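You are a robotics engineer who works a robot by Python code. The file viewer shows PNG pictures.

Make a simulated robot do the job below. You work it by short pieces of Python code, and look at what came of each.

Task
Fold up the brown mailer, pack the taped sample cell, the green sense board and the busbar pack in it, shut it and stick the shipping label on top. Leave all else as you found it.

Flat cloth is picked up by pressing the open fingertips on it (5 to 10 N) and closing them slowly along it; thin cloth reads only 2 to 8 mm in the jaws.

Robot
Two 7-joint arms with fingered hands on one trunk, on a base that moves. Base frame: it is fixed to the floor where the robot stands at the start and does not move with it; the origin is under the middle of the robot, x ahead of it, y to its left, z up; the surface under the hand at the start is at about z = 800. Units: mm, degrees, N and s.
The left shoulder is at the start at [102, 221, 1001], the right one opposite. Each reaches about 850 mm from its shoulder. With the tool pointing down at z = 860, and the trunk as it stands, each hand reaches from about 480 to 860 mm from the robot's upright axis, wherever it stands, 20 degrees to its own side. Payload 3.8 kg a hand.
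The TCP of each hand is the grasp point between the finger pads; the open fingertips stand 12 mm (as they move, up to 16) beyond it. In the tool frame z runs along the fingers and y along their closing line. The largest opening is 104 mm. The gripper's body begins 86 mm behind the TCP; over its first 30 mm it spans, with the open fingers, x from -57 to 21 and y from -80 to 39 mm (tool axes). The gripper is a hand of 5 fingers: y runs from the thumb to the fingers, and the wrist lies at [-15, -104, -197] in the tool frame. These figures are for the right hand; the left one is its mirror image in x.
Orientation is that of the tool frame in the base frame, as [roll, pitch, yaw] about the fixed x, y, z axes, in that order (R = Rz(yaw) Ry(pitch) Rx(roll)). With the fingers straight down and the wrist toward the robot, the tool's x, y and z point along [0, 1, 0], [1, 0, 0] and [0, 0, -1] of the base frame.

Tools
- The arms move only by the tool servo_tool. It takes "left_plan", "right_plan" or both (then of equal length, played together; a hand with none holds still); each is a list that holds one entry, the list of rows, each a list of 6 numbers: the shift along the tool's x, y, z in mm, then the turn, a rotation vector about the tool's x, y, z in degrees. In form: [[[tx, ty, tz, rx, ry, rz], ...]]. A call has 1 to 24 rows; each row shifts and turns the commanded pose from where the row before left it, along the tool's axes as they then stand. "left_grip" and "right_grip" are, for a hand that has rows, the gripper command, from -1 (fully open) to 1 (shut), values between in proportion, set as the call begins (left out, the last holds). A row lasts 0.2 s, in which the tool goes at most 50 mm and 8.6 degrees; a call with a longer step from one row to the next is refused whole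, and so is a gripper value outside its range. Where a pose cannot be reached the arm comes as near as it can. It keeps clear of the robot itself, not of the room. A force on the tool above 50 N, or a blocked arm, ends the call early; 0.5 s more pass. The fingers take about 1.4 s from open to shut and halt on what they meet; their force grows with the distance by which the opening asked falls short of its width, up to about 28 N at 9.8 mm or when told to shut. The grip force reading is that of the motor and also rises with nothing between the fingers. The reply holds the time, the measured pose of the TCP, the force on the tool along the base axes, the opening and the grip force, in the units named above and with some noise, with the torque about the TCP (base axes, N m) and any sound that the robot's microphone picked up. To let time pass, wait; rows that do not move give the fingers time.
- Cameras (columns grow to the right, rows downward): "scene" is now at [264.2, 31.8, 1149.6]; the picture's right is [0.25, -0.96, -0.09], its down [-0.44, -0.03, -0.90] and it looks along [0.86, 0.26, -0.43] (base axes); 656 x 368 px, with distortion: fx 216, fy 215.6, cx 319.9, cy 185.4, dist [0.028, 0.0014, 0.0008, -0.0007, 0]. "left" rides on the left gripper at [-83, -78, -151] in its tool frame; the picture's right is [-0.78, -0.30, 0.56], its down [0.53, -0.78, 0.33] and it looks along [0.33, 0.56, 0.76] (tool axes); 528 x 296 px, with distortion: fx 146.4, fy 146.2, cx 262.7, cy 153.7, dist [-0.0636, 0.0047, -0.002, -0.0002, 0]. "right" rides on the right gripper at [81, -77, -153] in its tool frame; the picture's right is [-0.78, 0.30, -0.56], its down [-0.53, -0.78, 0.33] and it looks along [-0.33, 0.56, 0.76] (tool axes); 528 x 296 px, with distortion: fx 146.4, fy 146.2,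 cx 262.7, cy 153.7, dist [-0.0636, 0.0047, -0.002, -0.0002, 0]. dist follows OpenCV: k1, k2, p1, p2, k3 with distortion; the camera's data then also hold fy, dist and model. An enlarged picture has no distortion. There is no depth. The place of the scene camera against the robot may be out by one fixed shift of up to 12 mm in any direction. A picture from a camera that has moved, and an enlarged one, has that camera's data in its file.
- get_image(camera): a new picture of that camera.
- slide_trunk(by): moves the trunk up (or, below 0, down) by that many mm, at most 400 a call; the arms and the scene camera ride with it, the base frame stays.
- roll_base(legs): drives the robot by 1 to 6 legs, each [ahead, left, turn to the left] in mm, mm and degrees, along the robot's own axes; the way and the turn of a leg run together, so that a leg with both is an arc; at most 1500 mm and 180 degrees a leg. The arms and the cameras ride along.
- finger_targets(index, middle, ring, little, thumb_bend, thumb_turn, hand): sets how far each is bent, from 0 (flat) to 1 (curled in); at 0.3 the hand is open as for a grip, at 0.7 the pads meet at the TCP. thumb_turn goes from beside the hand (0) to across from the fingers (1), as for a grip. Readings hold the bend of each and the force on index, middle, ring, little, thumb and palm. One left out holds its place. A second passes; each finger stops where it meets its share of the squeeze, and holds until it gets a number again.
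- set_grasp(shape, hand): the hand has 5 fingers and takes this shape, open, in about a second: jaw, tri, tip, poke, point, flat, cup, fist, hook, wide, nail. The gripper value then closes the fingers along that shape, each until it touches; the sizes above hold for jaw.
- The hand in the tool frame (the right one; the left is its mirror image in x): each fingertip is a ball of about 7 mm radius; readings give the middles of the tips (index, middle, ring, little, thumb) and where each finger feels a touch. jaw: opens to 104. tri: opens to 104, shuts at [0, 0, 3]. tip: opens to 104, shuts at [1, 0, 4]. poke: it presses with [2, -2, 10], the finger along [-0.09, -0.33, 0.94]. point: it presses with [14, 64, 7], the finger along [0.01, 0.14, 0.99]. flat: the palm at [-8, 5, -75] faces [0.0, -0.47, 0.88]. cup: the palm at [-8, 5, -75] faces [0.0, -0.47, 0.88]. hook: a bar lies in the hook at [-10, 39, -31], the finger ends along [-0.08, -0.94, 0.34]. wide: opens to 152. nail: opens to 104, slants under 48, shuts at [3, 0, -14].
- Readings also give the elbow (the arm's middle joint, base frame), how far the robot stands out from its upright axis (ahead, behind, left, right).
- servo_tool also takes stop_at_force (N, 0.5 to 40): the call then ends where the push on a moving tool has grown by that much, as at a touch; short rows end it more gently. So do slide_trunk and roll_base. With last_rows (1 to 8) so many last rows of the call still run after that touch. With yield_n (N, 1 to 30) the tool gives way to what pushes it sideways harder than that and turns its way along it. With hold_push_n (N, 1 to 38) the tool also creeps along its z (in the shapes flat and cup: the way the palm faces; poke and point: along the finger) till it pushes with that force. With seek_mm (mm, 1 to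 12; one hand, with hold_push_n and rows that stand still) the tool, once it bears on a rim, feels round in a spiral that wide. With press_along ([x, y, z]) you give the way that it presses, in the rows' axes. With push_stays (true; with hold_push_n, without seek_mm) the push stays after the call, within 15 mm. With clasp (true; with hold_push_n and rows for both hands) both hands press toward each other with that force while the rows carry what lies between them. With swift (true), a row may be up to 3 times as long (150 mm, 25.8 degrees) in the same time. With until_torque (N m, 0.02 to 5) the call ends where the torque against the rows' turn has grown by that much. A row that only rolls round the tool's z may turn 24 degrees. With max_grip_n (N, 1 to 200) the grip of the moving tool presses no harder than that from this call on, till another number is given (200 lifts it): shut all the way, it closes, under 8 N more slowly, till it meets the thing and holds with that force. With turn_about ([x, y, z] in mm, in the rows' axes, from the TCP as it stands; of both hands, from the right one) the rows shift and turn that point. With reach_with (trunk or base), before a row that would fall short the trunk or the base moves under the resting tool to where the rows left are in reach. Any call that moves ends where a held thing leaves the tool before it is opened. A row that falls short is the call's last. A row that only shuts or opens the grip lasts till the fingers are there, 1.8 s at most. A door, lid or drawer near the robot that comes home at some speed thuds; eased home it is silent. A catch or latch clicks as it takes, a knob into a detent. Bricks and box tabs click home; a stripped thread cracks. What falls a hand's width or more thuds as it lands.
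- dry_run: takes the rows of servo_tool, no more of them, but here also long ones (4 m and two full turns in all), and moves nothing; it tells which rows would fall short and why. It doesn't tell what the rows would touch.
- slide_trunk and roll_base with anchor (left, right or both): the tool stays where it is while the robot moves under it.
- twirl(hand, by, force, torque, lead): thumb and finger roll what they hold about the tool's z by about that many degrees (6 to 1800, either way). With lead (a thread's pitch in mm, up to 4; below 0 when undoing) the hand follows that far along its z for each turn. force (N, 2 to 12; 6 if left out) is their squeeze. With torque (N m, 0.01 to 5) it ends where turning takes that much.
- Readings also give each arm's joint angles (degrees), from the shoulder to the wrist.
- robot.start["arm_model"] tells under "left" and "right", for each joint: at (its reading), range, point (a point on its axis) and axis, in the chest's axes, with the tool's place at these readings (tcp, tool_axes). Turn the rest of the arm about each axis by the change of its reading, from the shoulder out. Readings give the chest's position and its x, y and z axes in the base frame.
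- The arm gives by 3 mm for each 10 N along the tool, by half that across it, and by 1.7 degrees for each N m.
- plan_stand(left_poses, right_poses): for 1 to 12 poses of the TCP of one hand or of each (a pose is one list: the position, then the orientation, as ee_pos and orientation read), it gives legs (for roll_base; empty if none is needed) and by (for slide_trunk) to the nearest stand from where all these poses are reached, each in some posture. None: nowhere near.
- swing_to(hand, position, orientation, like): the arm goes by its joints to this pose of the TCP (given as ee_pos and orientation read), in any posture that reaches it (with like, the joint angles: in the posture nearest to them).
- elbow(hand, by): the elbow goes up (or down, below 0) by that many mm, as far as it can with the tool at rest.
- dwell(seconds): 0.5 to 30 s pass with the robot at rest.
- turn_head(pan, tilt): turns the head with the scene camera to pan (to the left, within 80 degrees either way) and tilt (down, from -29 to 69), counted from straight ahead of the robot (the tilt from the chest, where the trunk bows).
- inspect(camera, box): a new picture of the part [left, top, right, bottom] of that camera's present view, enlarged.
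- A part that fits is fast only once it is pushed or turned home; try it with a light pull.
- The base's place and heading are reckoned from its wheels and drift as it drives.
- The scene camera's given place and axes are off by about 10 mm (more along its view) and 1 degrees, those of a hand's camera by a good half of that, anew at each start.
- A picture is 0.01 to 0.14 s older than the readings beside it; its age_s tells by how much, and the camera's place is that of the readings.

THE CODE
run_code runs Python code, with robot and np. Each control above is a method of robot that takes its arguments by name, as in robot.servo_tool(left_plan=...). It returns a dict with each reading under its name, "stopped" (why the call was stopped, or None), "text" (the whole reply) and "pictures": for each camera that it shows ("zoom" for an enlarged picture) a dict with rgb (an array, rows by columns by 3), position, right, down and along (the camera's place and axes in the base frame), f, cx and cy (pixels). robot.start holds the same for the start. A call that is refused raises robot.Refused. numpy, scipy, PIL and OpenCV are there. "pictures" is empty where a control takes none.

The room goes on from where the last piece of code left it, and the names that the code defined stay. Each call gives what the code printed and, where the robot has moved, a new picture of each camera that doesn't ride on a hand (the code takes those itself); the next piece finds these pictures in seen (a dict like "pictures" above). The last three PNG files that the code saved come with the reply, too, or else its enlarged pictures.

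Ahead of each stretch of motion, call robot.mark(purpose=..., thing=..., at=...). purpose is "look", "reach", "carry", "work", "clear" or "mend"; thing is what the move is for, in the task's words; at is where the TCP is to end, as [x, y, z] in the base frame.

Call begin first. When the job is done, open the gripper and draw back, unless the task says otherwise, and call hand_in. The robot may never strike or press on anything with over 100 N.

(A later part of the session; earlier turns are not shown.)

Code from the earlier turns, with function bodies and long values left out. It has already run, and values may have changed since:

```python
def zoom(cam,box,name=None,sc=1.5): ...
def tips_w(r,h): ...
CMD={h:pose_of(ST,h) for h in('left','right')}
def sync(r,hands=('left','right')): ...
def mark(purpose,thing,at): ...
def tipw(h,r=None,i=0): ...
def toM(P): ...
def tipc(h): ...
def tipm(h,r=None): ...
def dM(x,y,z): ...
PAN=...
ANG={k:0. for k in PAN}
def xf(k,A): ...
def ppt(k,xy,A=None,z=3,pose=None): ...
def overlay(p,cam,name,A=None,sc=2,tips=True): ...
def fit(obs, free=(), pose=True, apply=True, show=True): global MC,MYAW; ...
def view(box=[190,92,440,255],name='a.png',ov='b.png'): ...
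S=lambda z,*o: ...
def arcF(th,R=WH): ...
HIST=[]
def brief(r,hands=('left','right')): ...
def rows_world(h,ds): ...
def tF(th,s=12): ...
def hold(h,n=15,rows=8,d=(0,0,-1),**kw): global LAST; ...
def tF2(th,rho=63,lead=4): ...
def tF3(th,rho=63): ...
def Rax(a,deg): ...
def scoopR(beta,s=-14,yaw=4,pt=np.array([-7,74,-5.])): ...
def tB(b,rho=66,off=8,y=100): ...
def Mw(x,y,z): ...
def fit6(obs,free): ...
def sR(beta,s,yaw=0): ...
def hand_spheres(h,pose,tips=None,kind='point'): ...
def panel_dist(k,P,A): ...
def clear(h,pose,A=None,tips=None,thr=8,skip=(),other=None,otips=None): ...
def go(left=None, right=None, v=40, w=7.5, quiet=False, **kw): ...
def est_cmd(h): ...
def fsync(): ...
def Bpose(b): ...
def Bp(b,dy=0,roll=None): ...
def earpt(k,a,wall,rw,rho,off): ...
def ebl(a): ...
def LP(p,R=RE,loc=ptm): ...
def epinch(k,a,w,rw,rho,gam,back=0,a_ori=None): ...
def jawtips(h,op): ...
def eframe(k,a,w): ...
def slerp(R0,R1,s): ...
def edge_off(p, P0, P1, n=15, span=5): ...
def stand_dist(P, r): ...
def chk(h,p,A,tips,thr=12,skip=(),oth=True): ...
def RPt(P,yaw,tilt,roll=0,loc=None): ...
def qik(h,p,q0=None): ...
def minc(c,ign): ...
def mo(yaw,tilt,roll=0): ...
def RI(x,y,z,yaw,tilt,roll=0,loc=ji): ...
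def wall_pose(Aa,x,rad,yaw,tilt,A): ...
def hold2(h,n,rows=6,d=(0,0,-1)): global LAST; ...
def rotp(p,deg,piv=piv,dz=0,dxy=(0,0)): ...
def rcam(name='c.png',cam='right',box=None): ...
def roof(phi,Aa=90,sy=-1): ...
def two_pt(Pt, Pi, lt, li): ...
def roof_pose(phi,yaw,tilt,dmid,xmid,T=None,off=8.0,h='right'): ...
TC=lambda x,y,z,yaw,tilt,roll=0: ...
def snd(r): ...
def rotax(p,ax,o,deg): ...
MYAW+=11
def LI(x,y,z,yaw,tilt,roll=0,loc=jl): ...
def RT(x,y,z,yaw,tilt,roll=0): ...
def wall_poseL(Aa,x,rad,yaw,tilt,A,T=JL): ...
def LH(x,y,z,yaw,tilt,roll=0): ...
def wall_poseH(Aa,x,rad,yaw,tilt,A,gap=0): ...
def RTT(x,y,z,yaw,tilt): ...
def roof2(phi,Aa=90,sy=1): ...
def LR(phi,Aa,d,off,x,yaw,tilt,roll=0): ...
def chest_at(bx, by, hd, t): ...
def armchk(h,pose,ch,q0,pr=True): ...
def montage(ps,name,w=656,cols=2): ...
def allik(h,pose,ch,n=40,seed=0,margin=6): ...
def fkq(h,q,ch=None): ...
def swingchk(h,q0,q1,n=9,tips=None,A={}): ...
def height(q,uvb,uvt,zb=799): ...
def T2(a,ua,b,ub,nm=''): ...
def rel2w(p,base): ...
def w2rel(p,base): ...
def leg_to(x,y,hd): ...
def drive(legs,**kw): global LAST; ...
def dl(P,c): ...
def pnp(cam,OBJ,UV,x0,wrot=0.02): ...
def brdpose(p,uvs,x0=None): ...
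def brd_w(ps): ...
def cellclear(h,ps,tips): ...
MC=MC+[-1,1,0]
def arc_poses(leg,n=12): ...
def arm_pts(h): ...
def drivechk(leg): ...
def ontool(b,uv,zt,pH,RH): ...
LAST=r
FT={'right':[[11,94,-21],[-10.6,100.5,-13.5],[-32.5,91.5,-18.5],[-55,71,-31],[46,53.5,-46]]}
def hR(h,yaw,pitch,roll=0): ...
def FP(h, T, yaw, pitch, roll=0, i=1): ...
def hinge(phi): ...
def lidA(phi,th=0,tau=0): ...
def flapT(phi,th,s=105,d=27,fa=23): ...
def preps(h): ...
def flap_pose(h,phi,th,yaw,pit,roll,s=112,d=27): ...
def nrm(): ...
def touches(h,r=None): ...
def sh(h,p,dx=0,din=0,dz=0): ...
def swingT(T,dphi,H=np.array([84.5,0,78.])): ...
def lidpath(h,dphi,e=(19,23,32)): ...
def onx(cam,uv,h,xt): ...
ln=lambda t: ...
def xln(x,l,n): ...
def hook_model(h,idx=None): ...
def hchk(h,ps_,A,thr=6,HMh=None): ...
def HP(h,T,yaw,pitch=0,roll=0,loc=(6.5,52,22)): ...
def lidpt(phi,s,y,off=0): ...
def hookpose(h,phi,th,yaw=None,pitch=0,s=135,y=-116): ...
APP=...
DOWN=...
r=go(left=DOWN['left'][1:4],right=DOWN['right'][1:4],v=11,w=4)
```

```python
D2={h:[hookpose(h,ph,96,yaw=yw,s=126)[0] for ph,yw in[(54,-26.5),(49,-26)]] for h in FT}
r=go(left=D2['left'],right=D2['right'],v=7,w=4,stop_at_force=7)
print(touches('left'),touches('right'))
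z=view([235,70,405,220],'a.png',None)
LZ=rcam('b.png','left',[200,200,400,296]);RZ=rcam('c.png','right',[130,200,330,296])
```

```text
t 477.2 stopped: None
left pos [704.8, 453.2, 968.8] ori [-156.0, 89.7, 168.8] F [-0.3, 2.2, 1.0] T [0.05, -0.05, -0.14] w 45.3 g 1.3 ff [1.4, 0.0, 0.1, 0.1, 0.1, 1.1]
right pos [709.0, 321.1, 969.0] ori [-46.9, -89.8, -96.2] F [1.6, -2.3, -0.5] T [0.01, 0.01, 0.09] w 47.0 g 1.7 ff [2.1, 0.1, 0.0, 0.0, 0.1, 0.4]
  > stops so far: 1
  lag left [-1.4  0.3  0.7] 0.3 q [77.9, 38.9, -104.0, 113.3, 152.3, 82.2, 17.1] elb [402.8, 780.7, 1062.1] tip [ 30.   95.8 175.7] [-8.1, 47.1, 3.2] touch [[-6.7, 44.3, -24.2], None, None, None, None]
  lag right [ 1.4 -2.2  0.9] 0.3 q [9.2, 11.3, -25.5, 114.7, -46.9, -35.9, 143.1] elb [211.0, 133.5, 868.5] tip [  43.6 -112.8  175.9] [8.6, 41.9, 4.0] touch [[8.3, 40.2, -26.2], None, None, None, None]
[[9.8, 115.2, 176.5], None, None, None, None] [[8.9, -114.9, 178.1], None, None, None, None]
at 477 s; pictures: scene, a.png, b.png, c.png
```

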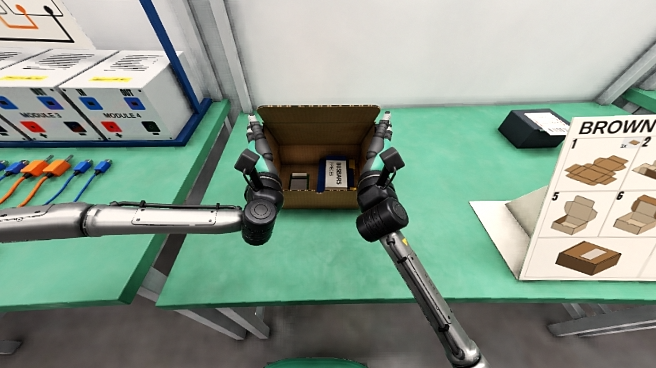

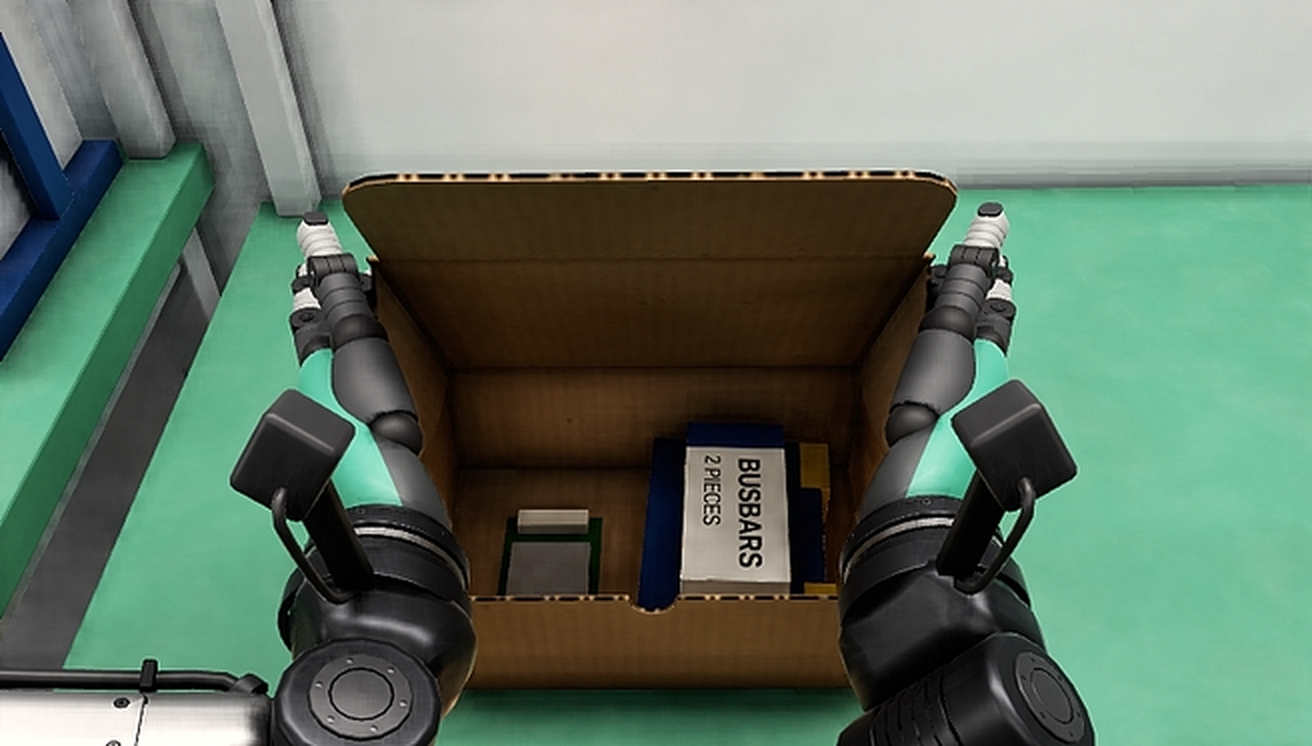

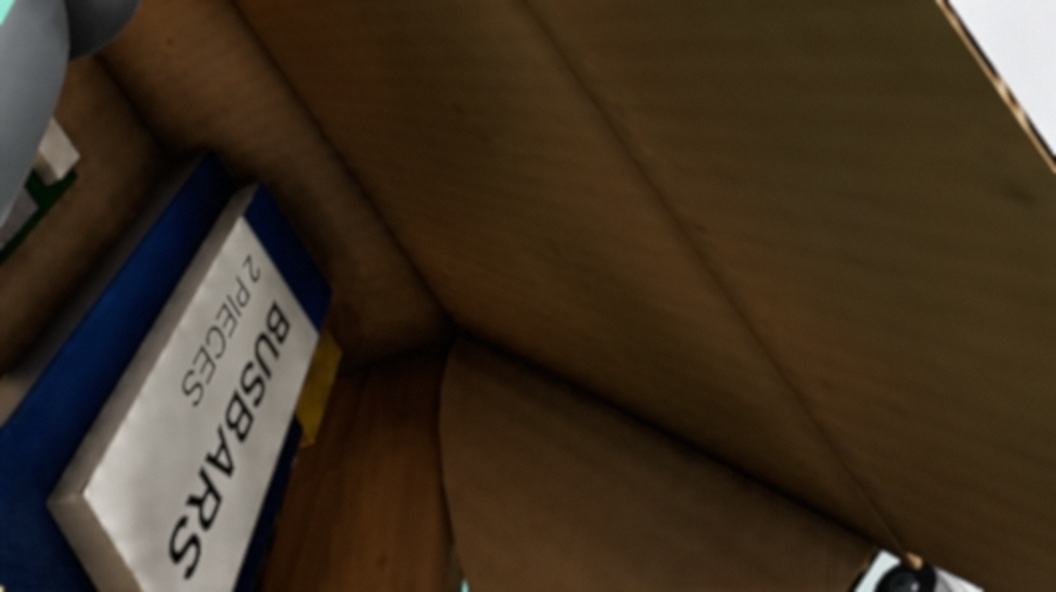

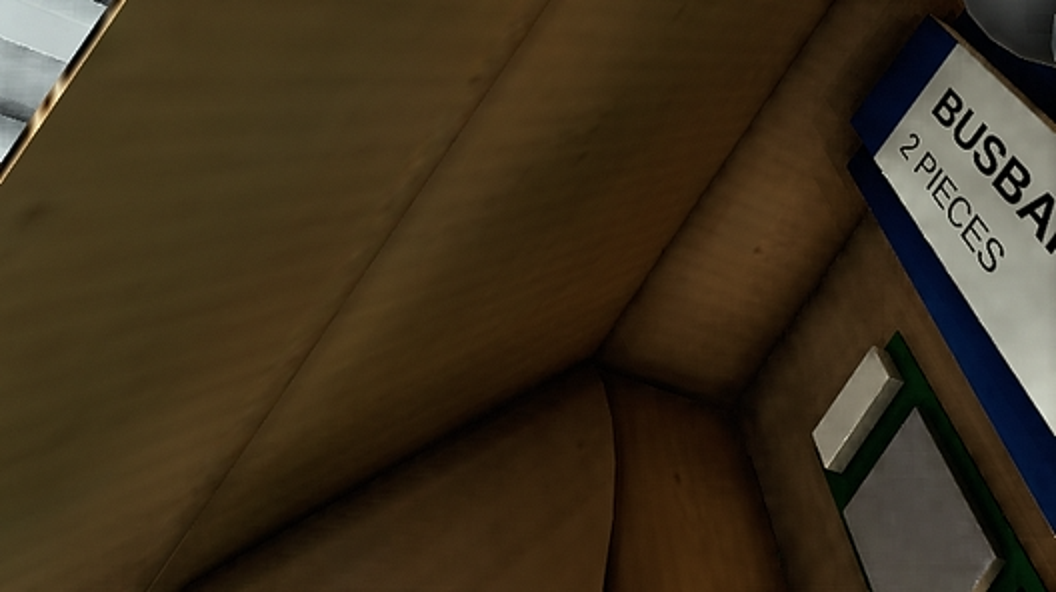

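```python
D3={h:[hookpose(h,ph,90,yaw=yw,s=126,y=-114.5)[0] for ph,yw in[(45,-20),(41,-9),(36.5,3)]] for h in FT}
r=go(left=D3['left'],right=D3['right'],v=10,w=4,stop_at_force=8)
print(touches('left'),touches('right'))
z=view([235,70,405,220],'a.png',None)
LZ=rcam('b.png','left');RZ=rcam('c.png','right')
```

```text
t 478.2 stopped: stopped in row 2 (right hand): the held thing left the tool; the commanded pose is now the measured one
left pos [699.5, 452.5, 966.7] ori [172.2, 89.6, 134.4] F [0.1, 0.3, 0.0] T [0.0, 0.01, 0.03] w 45.0 g 0.8 ff [0.8, 0.0, 0.0, 0.0, 0.0, 0.0]
right pos [705.2, 321.0, 966.4] ori [-114.4, -89.8, -26.6] F [1.2, -1.9, 0.1] T [0.02, 0.02, 0.08] w 48.4 g 0.5 ff [1.8, 0.1, 0.0, 0.1, 0.0, 0.1]
  > stops so far: 1
  lag left [0. 0. 0.] 0.0 q [77.8, 40.8, -104.4, 114.6, 150.8, 79.5, 17.5] elb [399.6, 787.9, 1064.0] tip [ 26.   93.9 173.7] [-7.9, 47.6, 2.3] touch [[-5.6, 44.3, -24.3], None, None, None, None]
  lag right [0. 0. 0.] 0.0 q [8.7, 13.0, -25.2, 115.4, -44.4, -34.4, 142.2] elb [208.3, 125.2, 863.8] tip [  41.5 -111.5  173.2] [6.4, 42.0, 3.8] touch [[3.7, 41.6, -25.5], None, None, None, None]
[[6.7, 114.3, 173.5], None, None, None, None] [[8.3, -115.5, 171.0], None, None, None, None]
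at 478 s; pictures: scene, a.png, b.png, c.png
```

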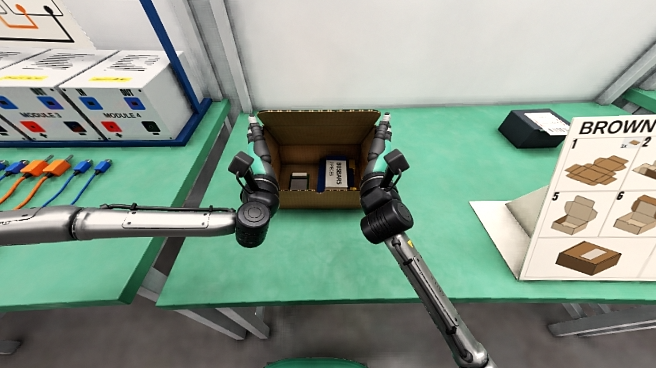

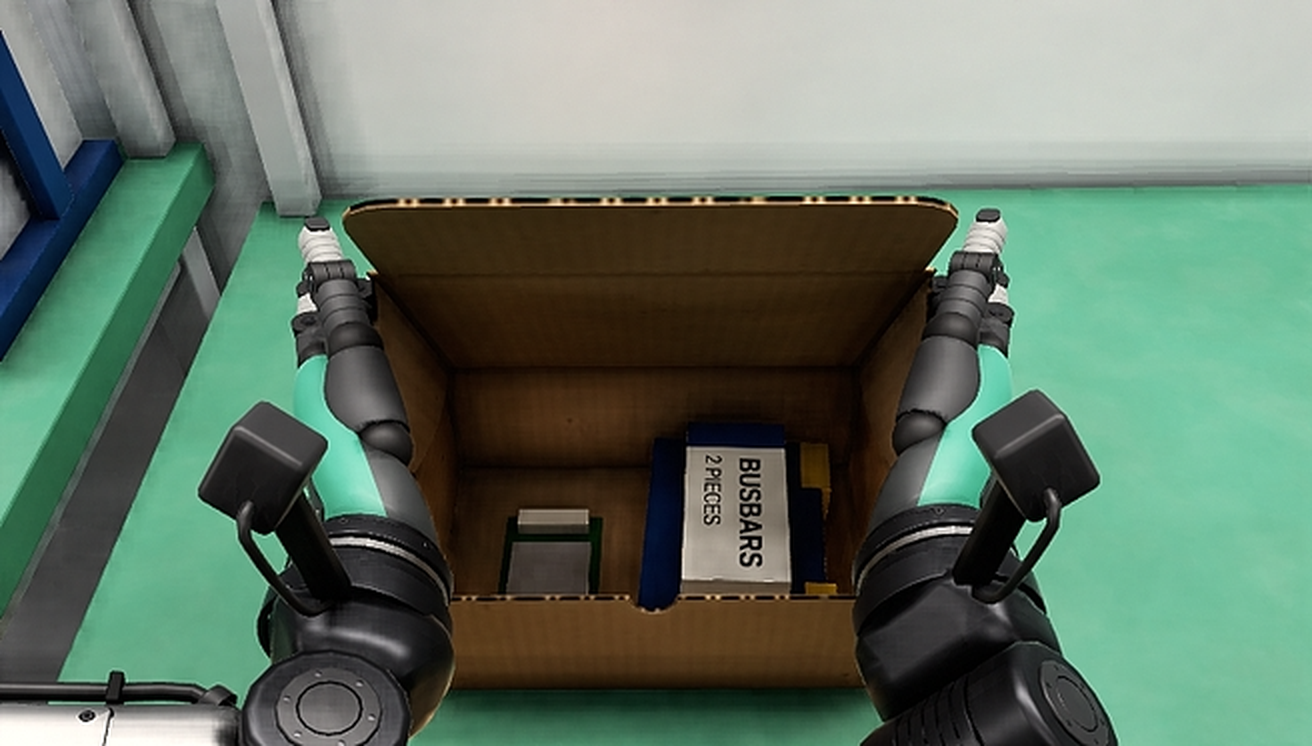

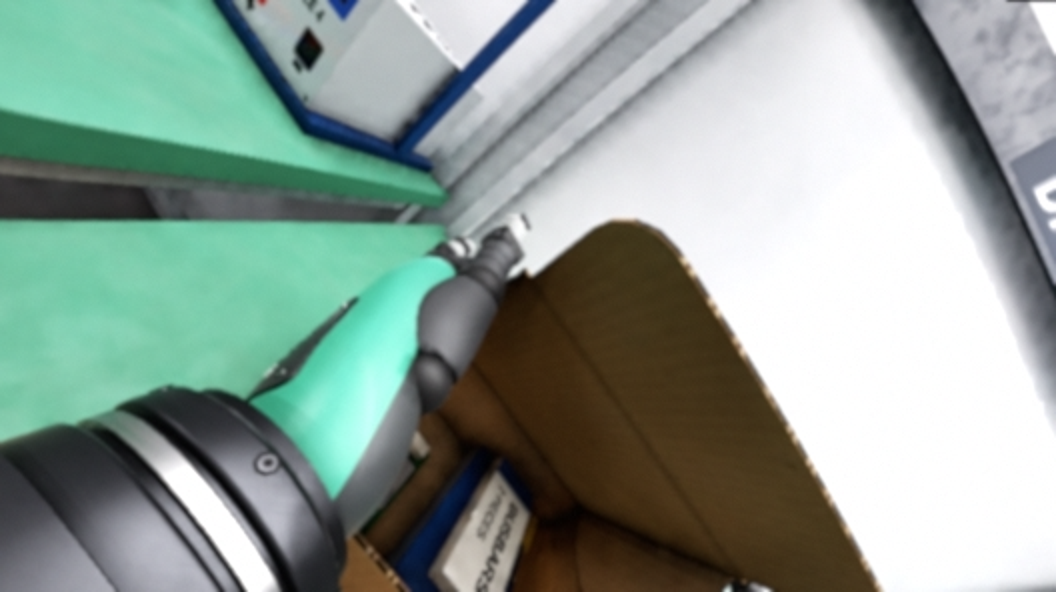

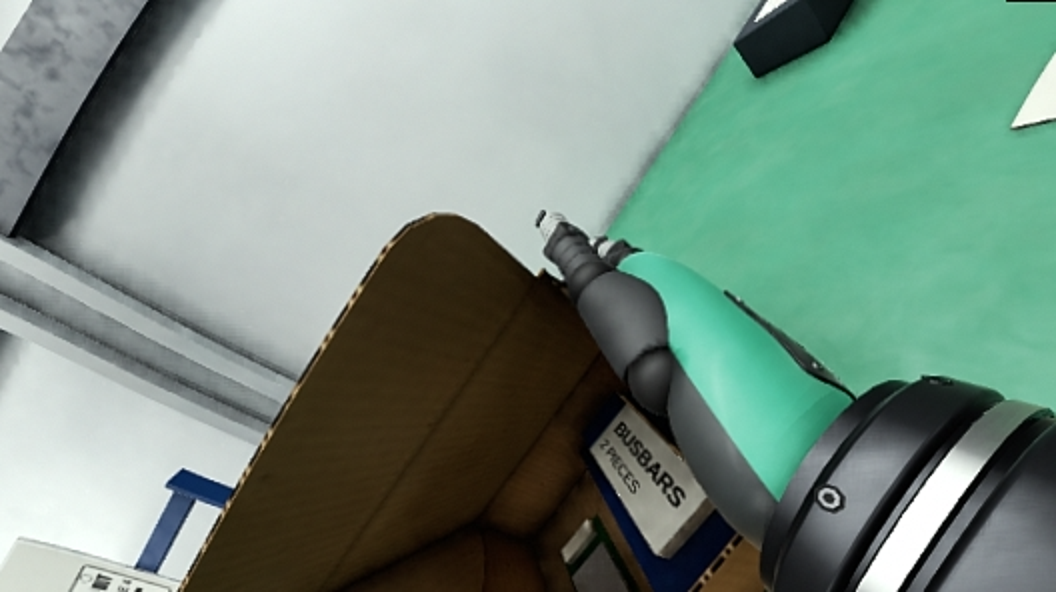

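```python
r=go(left=D3['left'],right=D3['right'],v=10,w=4.5,retry=True)
print(touches('left'),touches('right'))
z=view([235,70,405,220],'a.png',None)
LZ=rcam('b.png','left');RZ=rcam('c.png','right')
```

```text
t 480.1 stopped: None
left pos [664.4, 459.2, 950.2] ori [-109.4, 89.9, -173.9] F [1.2, 0.5, -0.1] T [0.05, -0.04, -0.05] w 44.7 g 0.9 ff [0.6, 0.1, 0.0, 0.0, 0.1, 0.0]
right pos [664.0, 318.7, 952.6] ori [69.2, -89.6, 176.6] F [0.8, -0.5, 2.6] T [-0.14, -0.11, -0.01] w 47.8 g 1.3 ff [2.5, 0.0, 0.0, 0.0, 0.1, 0.0]
  > stops so far: 1
  lag left [ 1.   2.5 -0.1] 0.2 q [80.7, 56.3, -110.6, 116.1, 126.8, 46.4, 36.9] elb [348.0, 846.1, 1089.1] tip [  1.2  85.4 157.1] [-8.3, 44.4, 2.8] touch [[-4.9, 44.4, -28.3], None, None, None, None]
  lag right [-0.9  0.2  2.3] 0.4 q [11.0, 40.7, -27.3, 115.9, -17.8, -10.1, 144.6] elb [215.4, -1.6, 926.5] tip [ 16. -91. 160.] [5.5, 44.4, 4.2] touch [[3.7, 42.9, -30.0], None, None, None, None]
[[-8.4, 115.9, 156.0], None, None, None, None] [[-12.4, -114.1, 157.5], None, None, None, None]
at 480 s; pictures: scene, a.png, b.png, c.png
```

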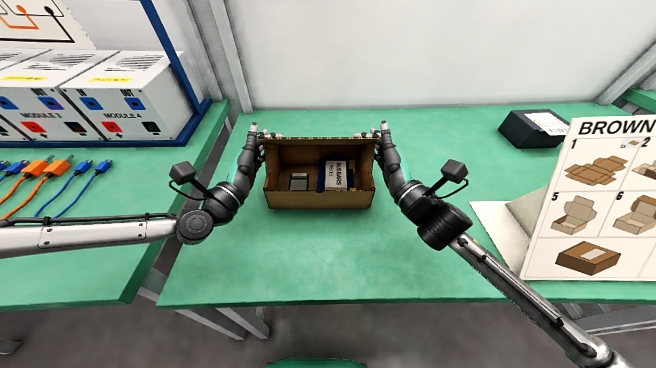

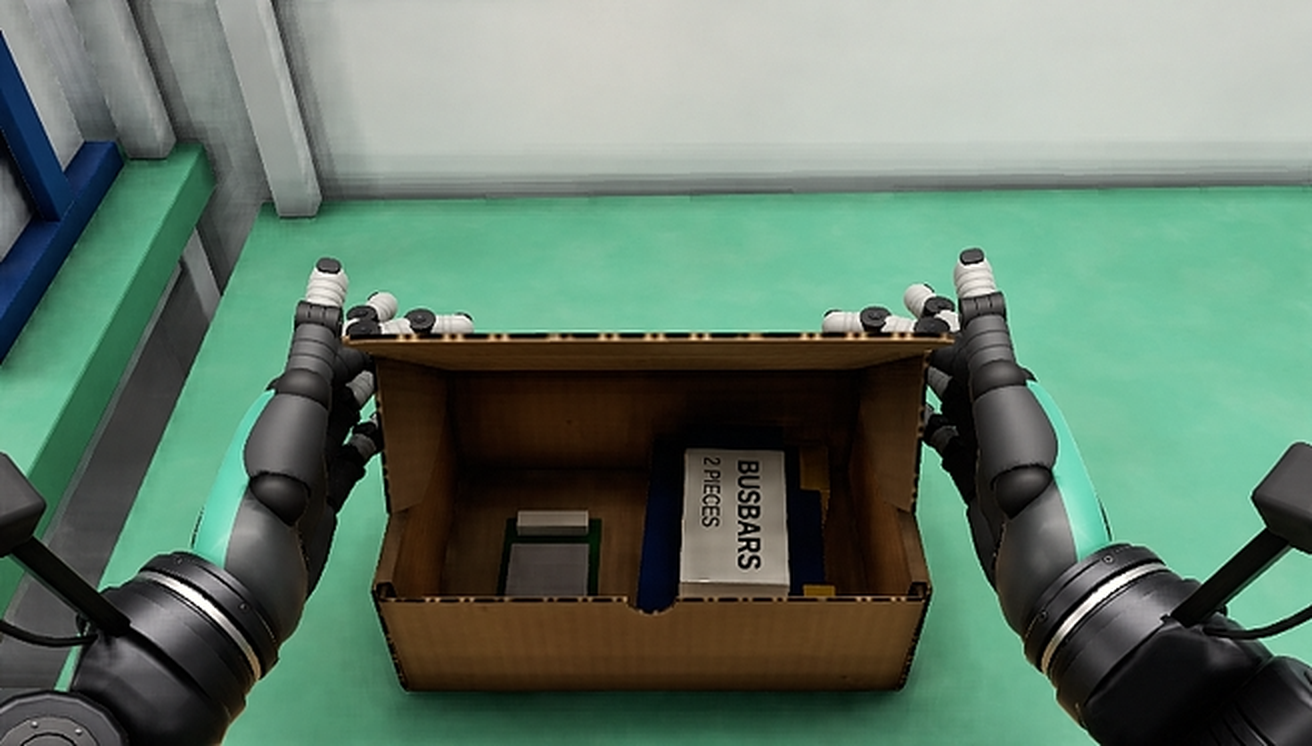

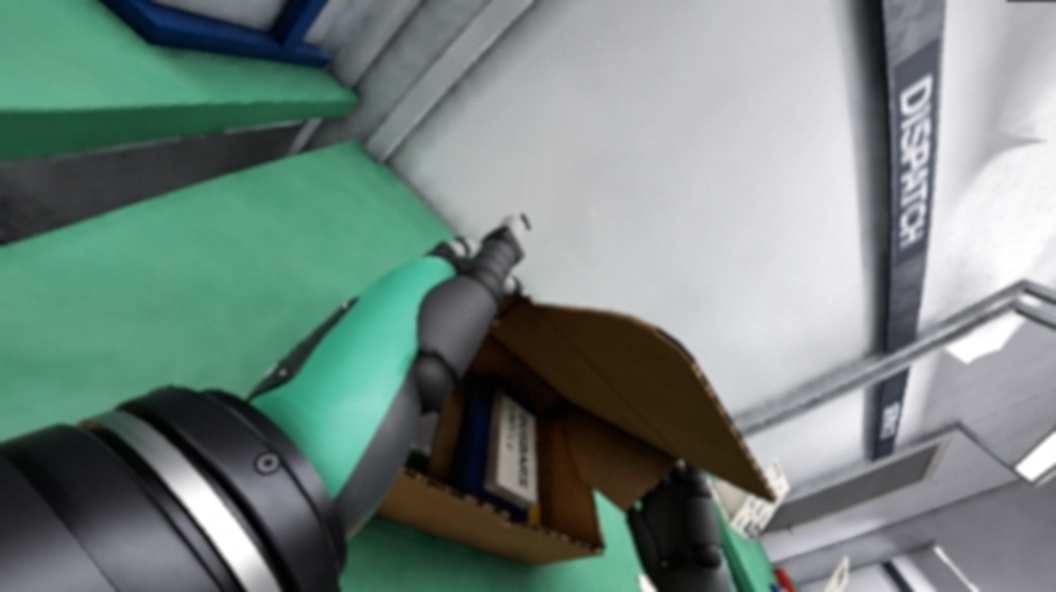

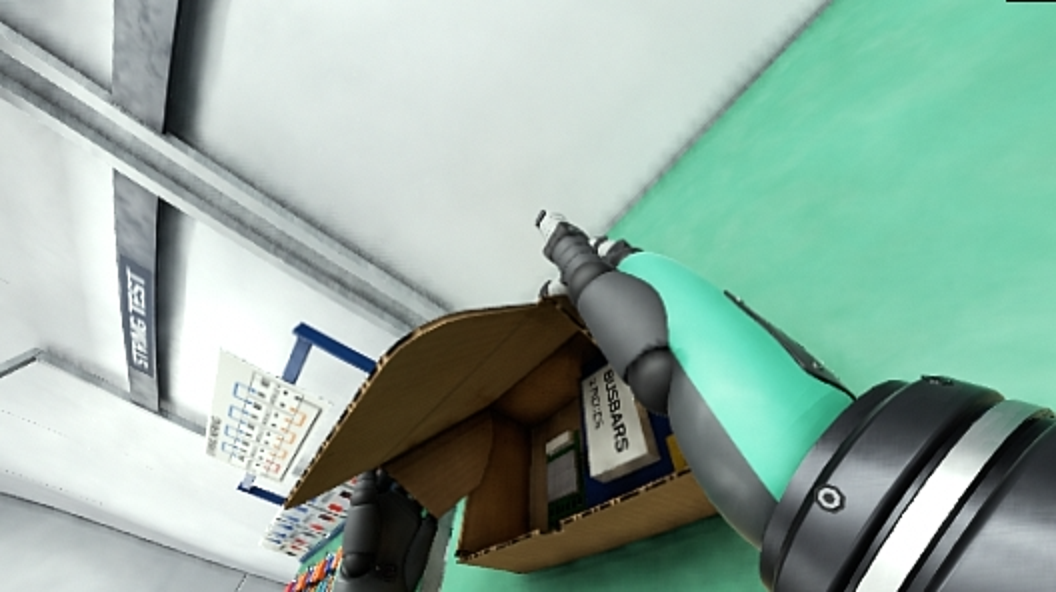

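```python
import inspect as _insp
print(FT)
print(PAN)
print(ANG)
print(MC,MYAW)
print(CMD)
z=zoom('scene',[205,30,445,230],'z1.png',1) if False else None
```

```text
{'right': [[11.8, 95.4, -25.0], [-11.0, 105.2, -19.1], [-33.0, 98.0, -24.2], [-55.4, 75.4, -37.3], [41.2, 57.4, -46.9]], 'left': [[-11.9, 96.2, -24.9], [11.1, 106.3, -18.3], [31.9, 98.6, -24.7], [54.7, 75.8, -36.0], [-41.2, 55.6, -46.5]]}
{'base': (None, None, [(-82.3, -124.5), (82.3, -124.5), (82.3, 124.5), (-82.3, 124.5)]), 'F': ('base', ((-82.3, 0), (0, 1)), [(-82.3, -122), (-82.3, 122), (-159.6, 122), (-159.6, 11), (-151.6, 8), (-148.6, 0), (-151.6, -8), (-159.6, -11), (-159.6, -122)]), 'B': ('base', ((82.3, 0), (0, -1)), [(82.3, -122), (159.6, -122), (159.6, 122), (82.3, 122)]), 'lid': ('B', ((159.6, 0), (0, -1)), [(159.6, -114), (318.2, -114), (318.2, 114), (159.6, 114)]), 'tuck': ('lid', ((318.2, 0), (0, -1)), [(318.2, -109.5), (372.7, -109.5), (385.7, -104), (390.7, -92), (390.7, 92), (385.7, 104), (372.7, 109.5), (318.2, 109.5)]), 'eFL': ('F', ((0, 122), (1, 0)), [(-84.8, 122), (-84.8, 196), (-88.3, 200), (-142.6, 200), (-155.1, 175), (-157.1, 122)]), 'eBL': ('B', ((0, 122), (1, 0)), [(84.8, 122), (84.8, 196), (88.3, 200), (142.6, 200), (155.1, 175), (157.1, 122)]), 'AL': ('base', ((0, 124.5), (1, 0)), [(-83.3, 124.5), (83.3, 124.5), (83.3, 204), (-83.3, 204)]), 'SL': ('AL', ((0, 204), (1, 0)), [(-79.3, 204), (79.3, 204), (79.3, 211), (-79.3, 211)]), 'IL': ('SL', ((0, 211), (1, 0)), [(-79.3, 211), (79.3, 211), (76.3, 286.5), (-76.3, 286.5)]), 'dL': ('lid', ((0, 114), (1, 0)), [(161.6, 114), (165.6, 130), (177.6, 148), (197.6, 166), (228.6, 183), (287.6, 183), (312.2, 114)]), 'eFR': ('F', ((0, -122), (-1, 0)), [(-84.8, -122), (-84.8, -196), (-88.3, -200), (-142.6, -200), (-155.1, -175), (-157.1, -122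)]), 'eBR': ('B', ((0, -122), (-1, 0)), [(84.8, -122), (84.8, -196), (88.3, -200), (142.6, -200), (155.1, -175), (157.1, -122)]), 'AR': ('base', ((0, -124.5), (-1, 0)), [(-83.3, -124.5), (83.3, -124.5), (83.3, -204), (-83.3, -204)]), 'SR': ('AR', ((0, -204), (-1, 0)), [(-79.3, -204), (79.3, -204), (79.3, -211), (-79.3, -211)]), 'IR': ('SR', ((0, -211), (-1, 0)), [(-79.3, -211), (79.3, -211), (76.3, -286.5), (-76.3, -286.5)]), 'dR': ('lid', ((0, -114), (-1, 0)), [(161.6, -114), (165.6, -130), (177.6, -148), (197.6, -166), (228.6, -183), (287.6, -183), (312.2, -114)])}
{'base': 0.0, 'F': 85.6238774634914, 'B': 86.15164092323579, 'lid': 2.73912449419322, 'tuck': 0.0, 'eFL': 90.0, 'eBL': 90.0, 'AL': 90.0, 'SL': 90.0, 'IL': 90.0, 'dL': 45.70716786052529, 'eFR': 90.0, 'eBR': 90.0, 'AR': 90.0, 'SR': 90.0, 'IR': 90.0, 'dR': 44.77666552675089}
[702. 388.   0.] 0.6242295073595134
{'left': (array([663.4, 456.7, 950.3]), array([[ 0. ,  0.9,  0.4],
       [ 0. ,  0.4, -0.9],
       [-1. ,  0. ,  0. ]])), 'right': (array([664.9, 318.5, 950.3]), array([[ 0. ,  0.9,  0.4],
       [ 0. , -0.4,  0.9],
       [ 1. ,  0. ,  0. ]]))}
at 480 s; pictures: none, as the robot has not moved
```

```python
z=zoom('scene',[205,30,445,230],'z1.png')
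pl=rcam('c.png','left'); pr=rcam('d.png','right')
for h in ('left','right'): print(h, tips_w(h) if False else '', touches(h))
print(LAST['text'][:3000])
```

```text
left  [[-8.4, 115.9, 156.0], None, None, None, None]
right  [[-12.4, -114.1, 157.5], None, None, None, None]
clock: 480.1
left_ee_pos: [664.4, 459.2, 950.2]
left_orientation: [-109.4, 89.9, -173.9]
left_contact_force: [1.2, 0.5, -0.1]
left_torque: [0.05, -0.04, -0.05]
left_width: 44.7
left_gripper_force: 0.9
left_shape: fingers
left_bend: [0.41, 0.0, 0.0, 0.0, 0.33, 0.05]
left_finger forces: [0.6, 0.1, 0.0, 0.0, 0.1, 0.0]
left_fingertips: [[-8.3, 44.4, 2.8], [10.2, 105.3, -19.8], [32.0, 96.6, -24.5], [54.7, 75.8, -36.0], [-41.2, 55.6, -46.5]]
left_touch: [[-4.9, 44.4, -28.3], -, -, -, -]
left_joint angles: [80.7, 56.3, -110.6, 116.1, 126.8, 46.4, 36.9]
left_elbow: [348.0, 846.1, 1089.1]
right_ee_pos: [664.0, 318.7, 952.6]
right_orientation: [69.2, -89.6, 176.6]
right_contact_force: [0.8, -0.5, 2.6]
right_torque: [-0.14, -0.11, -0.01]
right_width: 47.8
right_gripper_force: 1.3
right_shape: fingers
right_bend: [0.41, 0.0, 0.0, 0.01, 0.33, 0.05]
right_finger forces: [2.5, 0.0, 0.0, 0.0, 0.1, 0.0]
right_fingertips: [[5.5, 44.4, 4.2], [-10.7, 106.1, -19.4], [-32.0, 98.0, -24.0], [-55.4, 75.4, -37.3], [41.2, 57.4, -46.9]]
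right_touch: [[3.7, 42.9, -30.0], -, -, -, -]
right_joint angles: [11.0, 40.7, -27.3, 115.9, -17.8, -10.1, 144.6]
right_elbow: [215.4, -1.6, 926.5]
left joints allow a turn about the tool's z of: [360.0, -180.0]
right joints allow a turn about the tool's z of: [180.0, -360.0]
trunk travel left (down, up): [-231.0, 226.0]
robot x, y, heading: [124.6, 396.1, 0.4]
stands out: [636.0, 350.0, 521.0, 480.0]
chest position: [135.3, 398.0, 1158.8]
chest axes: [[0.991, 0.0027, -0.1337], [-0.0027, 1.0, 0.0], [0.1337, 0.0004, 0.991]]
head pan, tilt: [0.0, 40.0]
stops so far: 1
at 480 s; pictures: z1.png, c.png, d.png
```

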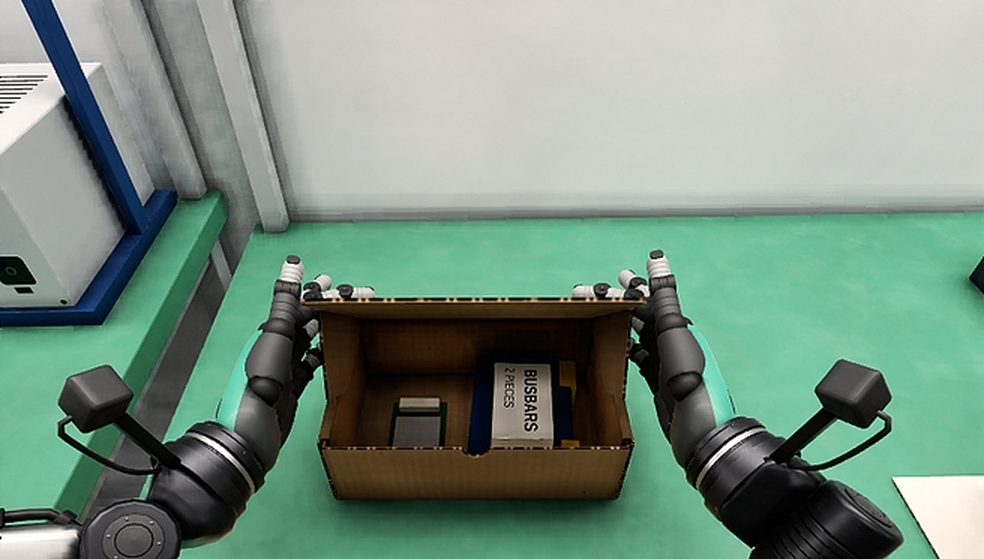

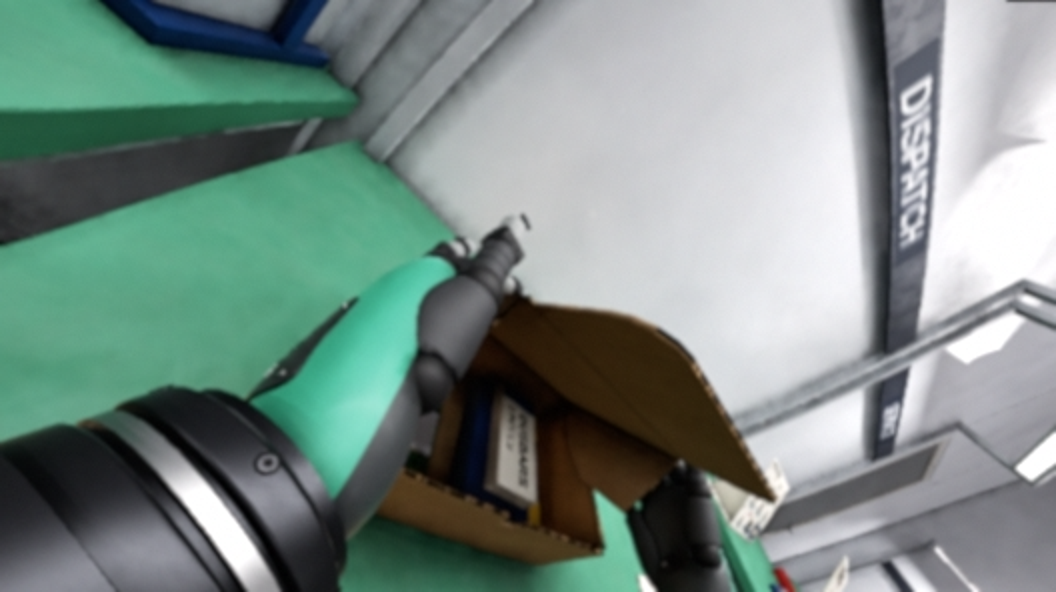

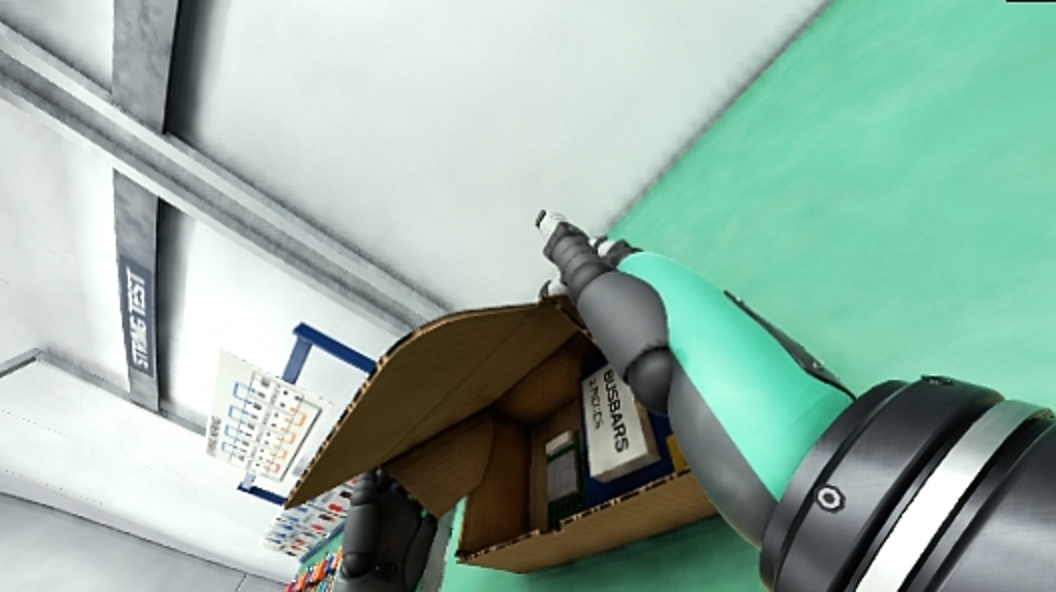

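```python
for i,r_ in enumerate(HIST):
    if i<140: continue
    s=f"{i} t={r_['clock']:.0f} "
    for h in ('left','right'):
        s+=f"| {h[0]} ff={r_[h+'_finger forces']} F={r_[h+'_contact_force']} "
        try:
            t=touches(h,r_)
        except Exception as e:
            t=None
        if t: s+=str([x for x in t if x is not None])
    print(s)
```

```text
140 t=406 | l ff=[11.4, 0.9, 0.0, 0.0, 10.9, 0.0] F=[-0.1, 0.3, -0.6] [[314.2, -333.5, 54.1], [306.7, -323.3, 55.7], [270.7, -327.5, 53.3]]| r ff=[0.1, 0.1, 0.0, 0.0, 0.0, 0.0] F=[0.7, 0.0, 0.5] 
141 t=412 | l ff=[11.0, 0.2, 0.0, 0.1, 10.8, 0.0] F=[0.0, -0.5, -0.2] [[27.8, 37.7, 114.0], [33.6, 79.0, 115.7]]| r ff=[0.1, 0.0, 0.0, 0.0, 0.0, 0.1] F=[0.2, 0.2, 0.0] 
142 t=413 | l ff=[10.6, 0.4, 0.0, 0.0, 10.4, 0.1] F=[0.0, 0.0, -0.2] [[30.4, 33.1, 35.6], [40.5, 41.9, 38.2], [35.6, 75.4, 38.3]]| r ff=[0.0, 0.1, 0.0, 0.1, 0.0, 0.0] F=[0.1, 0.1, 0.2] 
143 t=415 | l ff=[10.5, 0.2, 0.0, 0.0, 10.8, 0.5] F=[0.0, 0.4, 0.1] [[28.3, 34.6, 12.0], [32.9, 73.5, 14.9]]| r ff=[0.0, 0.0, 0.0, 0.0, 0.0, 0.0] F=[0.0, -1.2, -0.2] 
144 t=415 | l ff=[10.6, 0.1, 0.0, 0.4, 10.5, 0.9] F=[-2.0, 1.1, 1.0] [[33.2, 33.1, 13.1], [96.2, 36.2, 99.8], [38.8, 72.9, 15.6]]| r ff=[0.0, 0.0, 0.1, 0.0, 0.0, 0.0] F=[0.0, -0.7, -0.2] 
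145 t=417 | l ff=[0.0, 2.6, 0.0, 1.3, 0.0, 0.5] F=[-0.8, 3.1, 0.1] [[51.4, -2.4, 31.3], [93.8, 39.1, 71.1]]| r ff=[0.1, 0.0, 0.0, 0.0, 0.1, 0.1] F=[-0.1, 0.7, 0.4] 
146 t=419 | l ff=[0.0, 0.0, 0.1, 0.0, 0.0, 0.1] F=[-0.4, 0.0, 0.6] | r ff=[0.1, 0.0, 0.0, 0.0, 0.1, 0.0] F=[0.6, 0.0, 0.4] 
147 t=423 | l ff=[0.0, 0.0, 0.0, 0.0, 0.0, 0.0] F=[0.2, 0.1, -0.3] | r ff=[0.1, 0.0, 0.0, 0.0, 0.0, 0.1] F=[-0.6, 0.3, 0.0] 
148 t=428 | l ff=[0.0, 0.0, 0.0, 0.1, 0.0, 0.0] F=[-0.3, 0.1, 0.2] | r ff=[0.0, 0.1, 0.0, 0.0, 0.0, 0.0] F=[0.1, 0.3, -0.7] 
149 t=429 | l ff=[0.0, 0.0, 0.1, 0.0, 0.0, 0.0] F=[-0.6, 0.4, -0.2] | r ff=[0.1, 0.0, 0.0, 0.0, 0.0, 0.0] F=[0.2, -0.1, 0.9] 
150 t=431 | l ff=[0.0, 0.0, 0.0, 0.0, 0.0, 0.0] F=[0.6, 0.4, 0.2] | r ff=[8.9, 4.7, 2.0, 0.1, 15.2, 0.1] F=[-0.1, 0.3, 0.0] [[322.8, -852.0, 9.5], [325.5, -869.1, 9.5], [329.1, -883.2, 13.5], [270.0, -869.0, 10.0]]
151 t=433 | l ff=[0.1, 0.0, 0.0, 0.0, 0.0, 0.1] F=[0.1, 0.6, -0.1] | r ff=[8.8, 4.5, 1.9, 0.1, 15.2, 0.0] F=[0.2, -0.5, -0.9] [[321.8, -850.9, 34.2], [324.4, -868.3, 34.3], [327.9, -883.3, 37.7], [269.9, -869.2, 35.3]]
152 t=435 | l ff=[0.0, 0.0, 0.1, 0.0, 0.0, 0.0] F=[0.2, -0.3, 0.2] | r ff=[8.5, 4.1, 2.3, 0.0, 15.3, 0.1] F=[0.1, 0.3, -1.1] [[143.1, -732.4, 352.0], [154.5, -744.8, 352.1], [166.1, -757.4, 356.4], [109.3, -776.0, 341.5]]
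153 t=440 | l ff=[0.1, 0.0, 0.0, 0.0, 0.0, 0.0] F=[-0.1, 0.1, -0.1] | r ff=[8.6, 4.7, 2.3, 0.0, 15.9, 0.0] F=[0.3, 0.2, -1.4] [[2.0, -325.4, 352.3], [5.5, -341.0, 352.5], [9.3, -358.4, 354.9], [-48.0, -344.8, 341.6]]
154 t=445 | l ff=[0.1, 0.0, 0.0, 0.1, 0.0, 0.1] F=[0.8, 0.5, -0.3] | r ff=[8.3, 4.4, 2.8, 0.0, 15.7, 0.1] F=[-0.4, -0.1, -1.3] [[4.8, -21.3, 51.7], [21.4, -22.6, 52.0], [38.8, -23.1, 55.5], [9.4, -76.0, 52.1]]
155 t=446 | l ff=[0.0, 0.0, 0.0, 0.0, 0.1, 0.0] F=[-0.8, -0.2, -0.3] | r ff=[9.2, 4.6, 2.2, 0.0, 15.7, 0.0] F=[-0.4, -0.3, -0.8] [[3.7, -16.5, 40.3], [20.9, -18.5, 41.2], [38.4, -19.0, 44.3], [8.5, -71.9, 41.5]]
156 t=448 | l ff=[0.1, 0.1, 0.0, 0.0, 0.0, 0.0] F=[0.0, -0.4, 0.8] | r ff=[0.0, 0.1, 0.0, 0.0, 0.1, 0.0] F=[-0.1, -0.2, 0.6] 
157 t=450 | l ff=[0.0, 0.0, 0.0, 0.1, 0.0, 0.0] F=[-0.7, 0.2, -0.9] | r ff=[0.1, 0.1, 0.0, 0.0, 0.1, 0.0] F=[0.4, 0.0, -0.2] 
158 t=456 | l ff=[0.1, 0.1, 0.0, 0.0, 0.1, 0.0] F=[0.0, -0.7, 0.1] | r ff=[0.0, 0.0, 0.0, 0.0, 0.1, 0.0] F=[0.3, 0.1, 0.2] 
159 t=457 | l ff=[0.1, 0.0, 0.0, 0.0, 0.1, 0.0] F=[-0.5, -0.4, 0.3] | r ff=[0.1, 0.0, 0.1, 0.1, 0.0, 0.0] F=[-0.4, -0.4, 0.5] 
160 t=460 | l ff=[3.3, 0.4, 0.5, 0.1, 0.1, 0.1] F=[-0.5, 4.0, -1.7] [[55.9, 182.6, 202.9], [57.8, 182.2, 179.1], [58.3, 181.8, 159.2]]| r ff=[3.1, 0.2, 1.5, 0.0, 0.0, 0.0] F=[0.4, -4.5, -0.6] [[55.3, -182.5, 200.4], [60.9, -183.3, 155.8]]
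161 t=462 | l ff=[1.9, 0.1, 0.0, 0.1, 0.1, 0.0] F=[0.5, 1.7, 0.0] [[20.0, 154.9, 201.5]]| r ff=[1.6, 0.0, 0.0, 0.0, 0.0, 0.0] F=[0.5, -2.0, 0.4] [[22.2, -156.9, 197.1]]
162 t=464 | l ff=[1.8, 0.2, 0.1, 0.1, 0.0, 0.0] F=[0.7, 2.3, 1.5] [[19.4, 111.5, 188.9]]| r ff=[1.6, 0.6, 0.1, 0.1, 0.1, 0.0] F=[1.3, -1.9, 0.2] [[21.2, -111.1, 187.6], [28.2, -111.6, 162.9]]
163 t=466 | l ff=[0.1, 0.1, 0.0, 0.0, 0.0, 0.0] F=[0.8, -0.3, -0.5] | r ff=[0.0, 0.0, 0.1, 0.1, 0.1, 0.1] F=[0.4, -0.1, 0.7] 
164 t=472 | l ff=[0.1, 0.0, 0.1, 0.1, 0.0, 0.0] F=[0.0, 0.5, 0.6] | r ff=[0.0, 0.0, 0.0, 0.1, 0.0, 0.1] F=[0.3, -0.3, 0.0] 
165 t=474 | l ff=[6.1, 0.0, 0.0, 0.0, 1.3, 0.1] F=[1.0, 8.2, 1.8] [[93.3, 113.8, 208.8], [29.7, 111.2, 215.2]]| r ff=[4.4, 0.0, 0.0, 0.0, 1.5, 0.0] F=[0.0, -5.7, 0.9] [[93.8, -113.8, 204.2], [24.5, -107.3, 210.6]]
166 t=476 | l ff=[2.6, 0.1, 0.0, 0.0, 0.0, 1.3] F=[1.1, 3.6, 0.9] [[29.0, 115.8, 189.8]]| r ff=[3.5, 0.1, 0.0, 0.0, 0.0, 1.3] F=[1.1, -3.7, 1.4] [[30.6, -113.9, 188.3]]
167 t=477 | l ff=[1.4, 0.0, 0.1, 0.1, 0.1, 1.1] F=[-0.3, 2.2, 1.0] [[9.8, 115.2, 176.5]]| r ff=[2.1, 0.1, 0.0, 0.0, 0.1, 0.4] F=[1.6, -2.3, -0.5] [[8.9, -114.9, 178.1]]
168 t=478 | l ff=[0.8, 0.0, 0.0, 0.0, 0.0, 0.0] F=[0.1, 0.3, 0.0] [[6.7, 114.3, 173.5]]| r ff=[1.8, 0.1, 0.0, 0.1, 0.0, 0.1] F=[1.2, -1.9, 0.1] [[8.3, -115.5, 171.0]]
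169 t=480 | l ff=[0.6, 0.1, 0.0, 0.0, 0.1, 0.0] F=[1.2, 0.5, -0.1] [[-8.4, 115.9, 156.0]]| r ff=[2.5, 0.0, 0.0, 0.0, 0.1, 0.0] F=[0.8, -0.5, 2.6] [[-12.4, -114.1, 157.5]]
at 480 s; pictures: none, as the robot has not moved
```

```python
zr=rcam('c.png','right',[215,150,375,290])
zl=rcam('d.png','left',[180,150,340,290])
zs=zoom('scene',[275,130,365,205],'z1.png')
print(zr['rgb'].shape,zl['rgb'].shape,zs['rgb'].shape)
```

```text
(296, 528, 3) (296, 528, 3) (373, 656, 3)
at 480 s; pictures: c.png, d.png, z1.png
```

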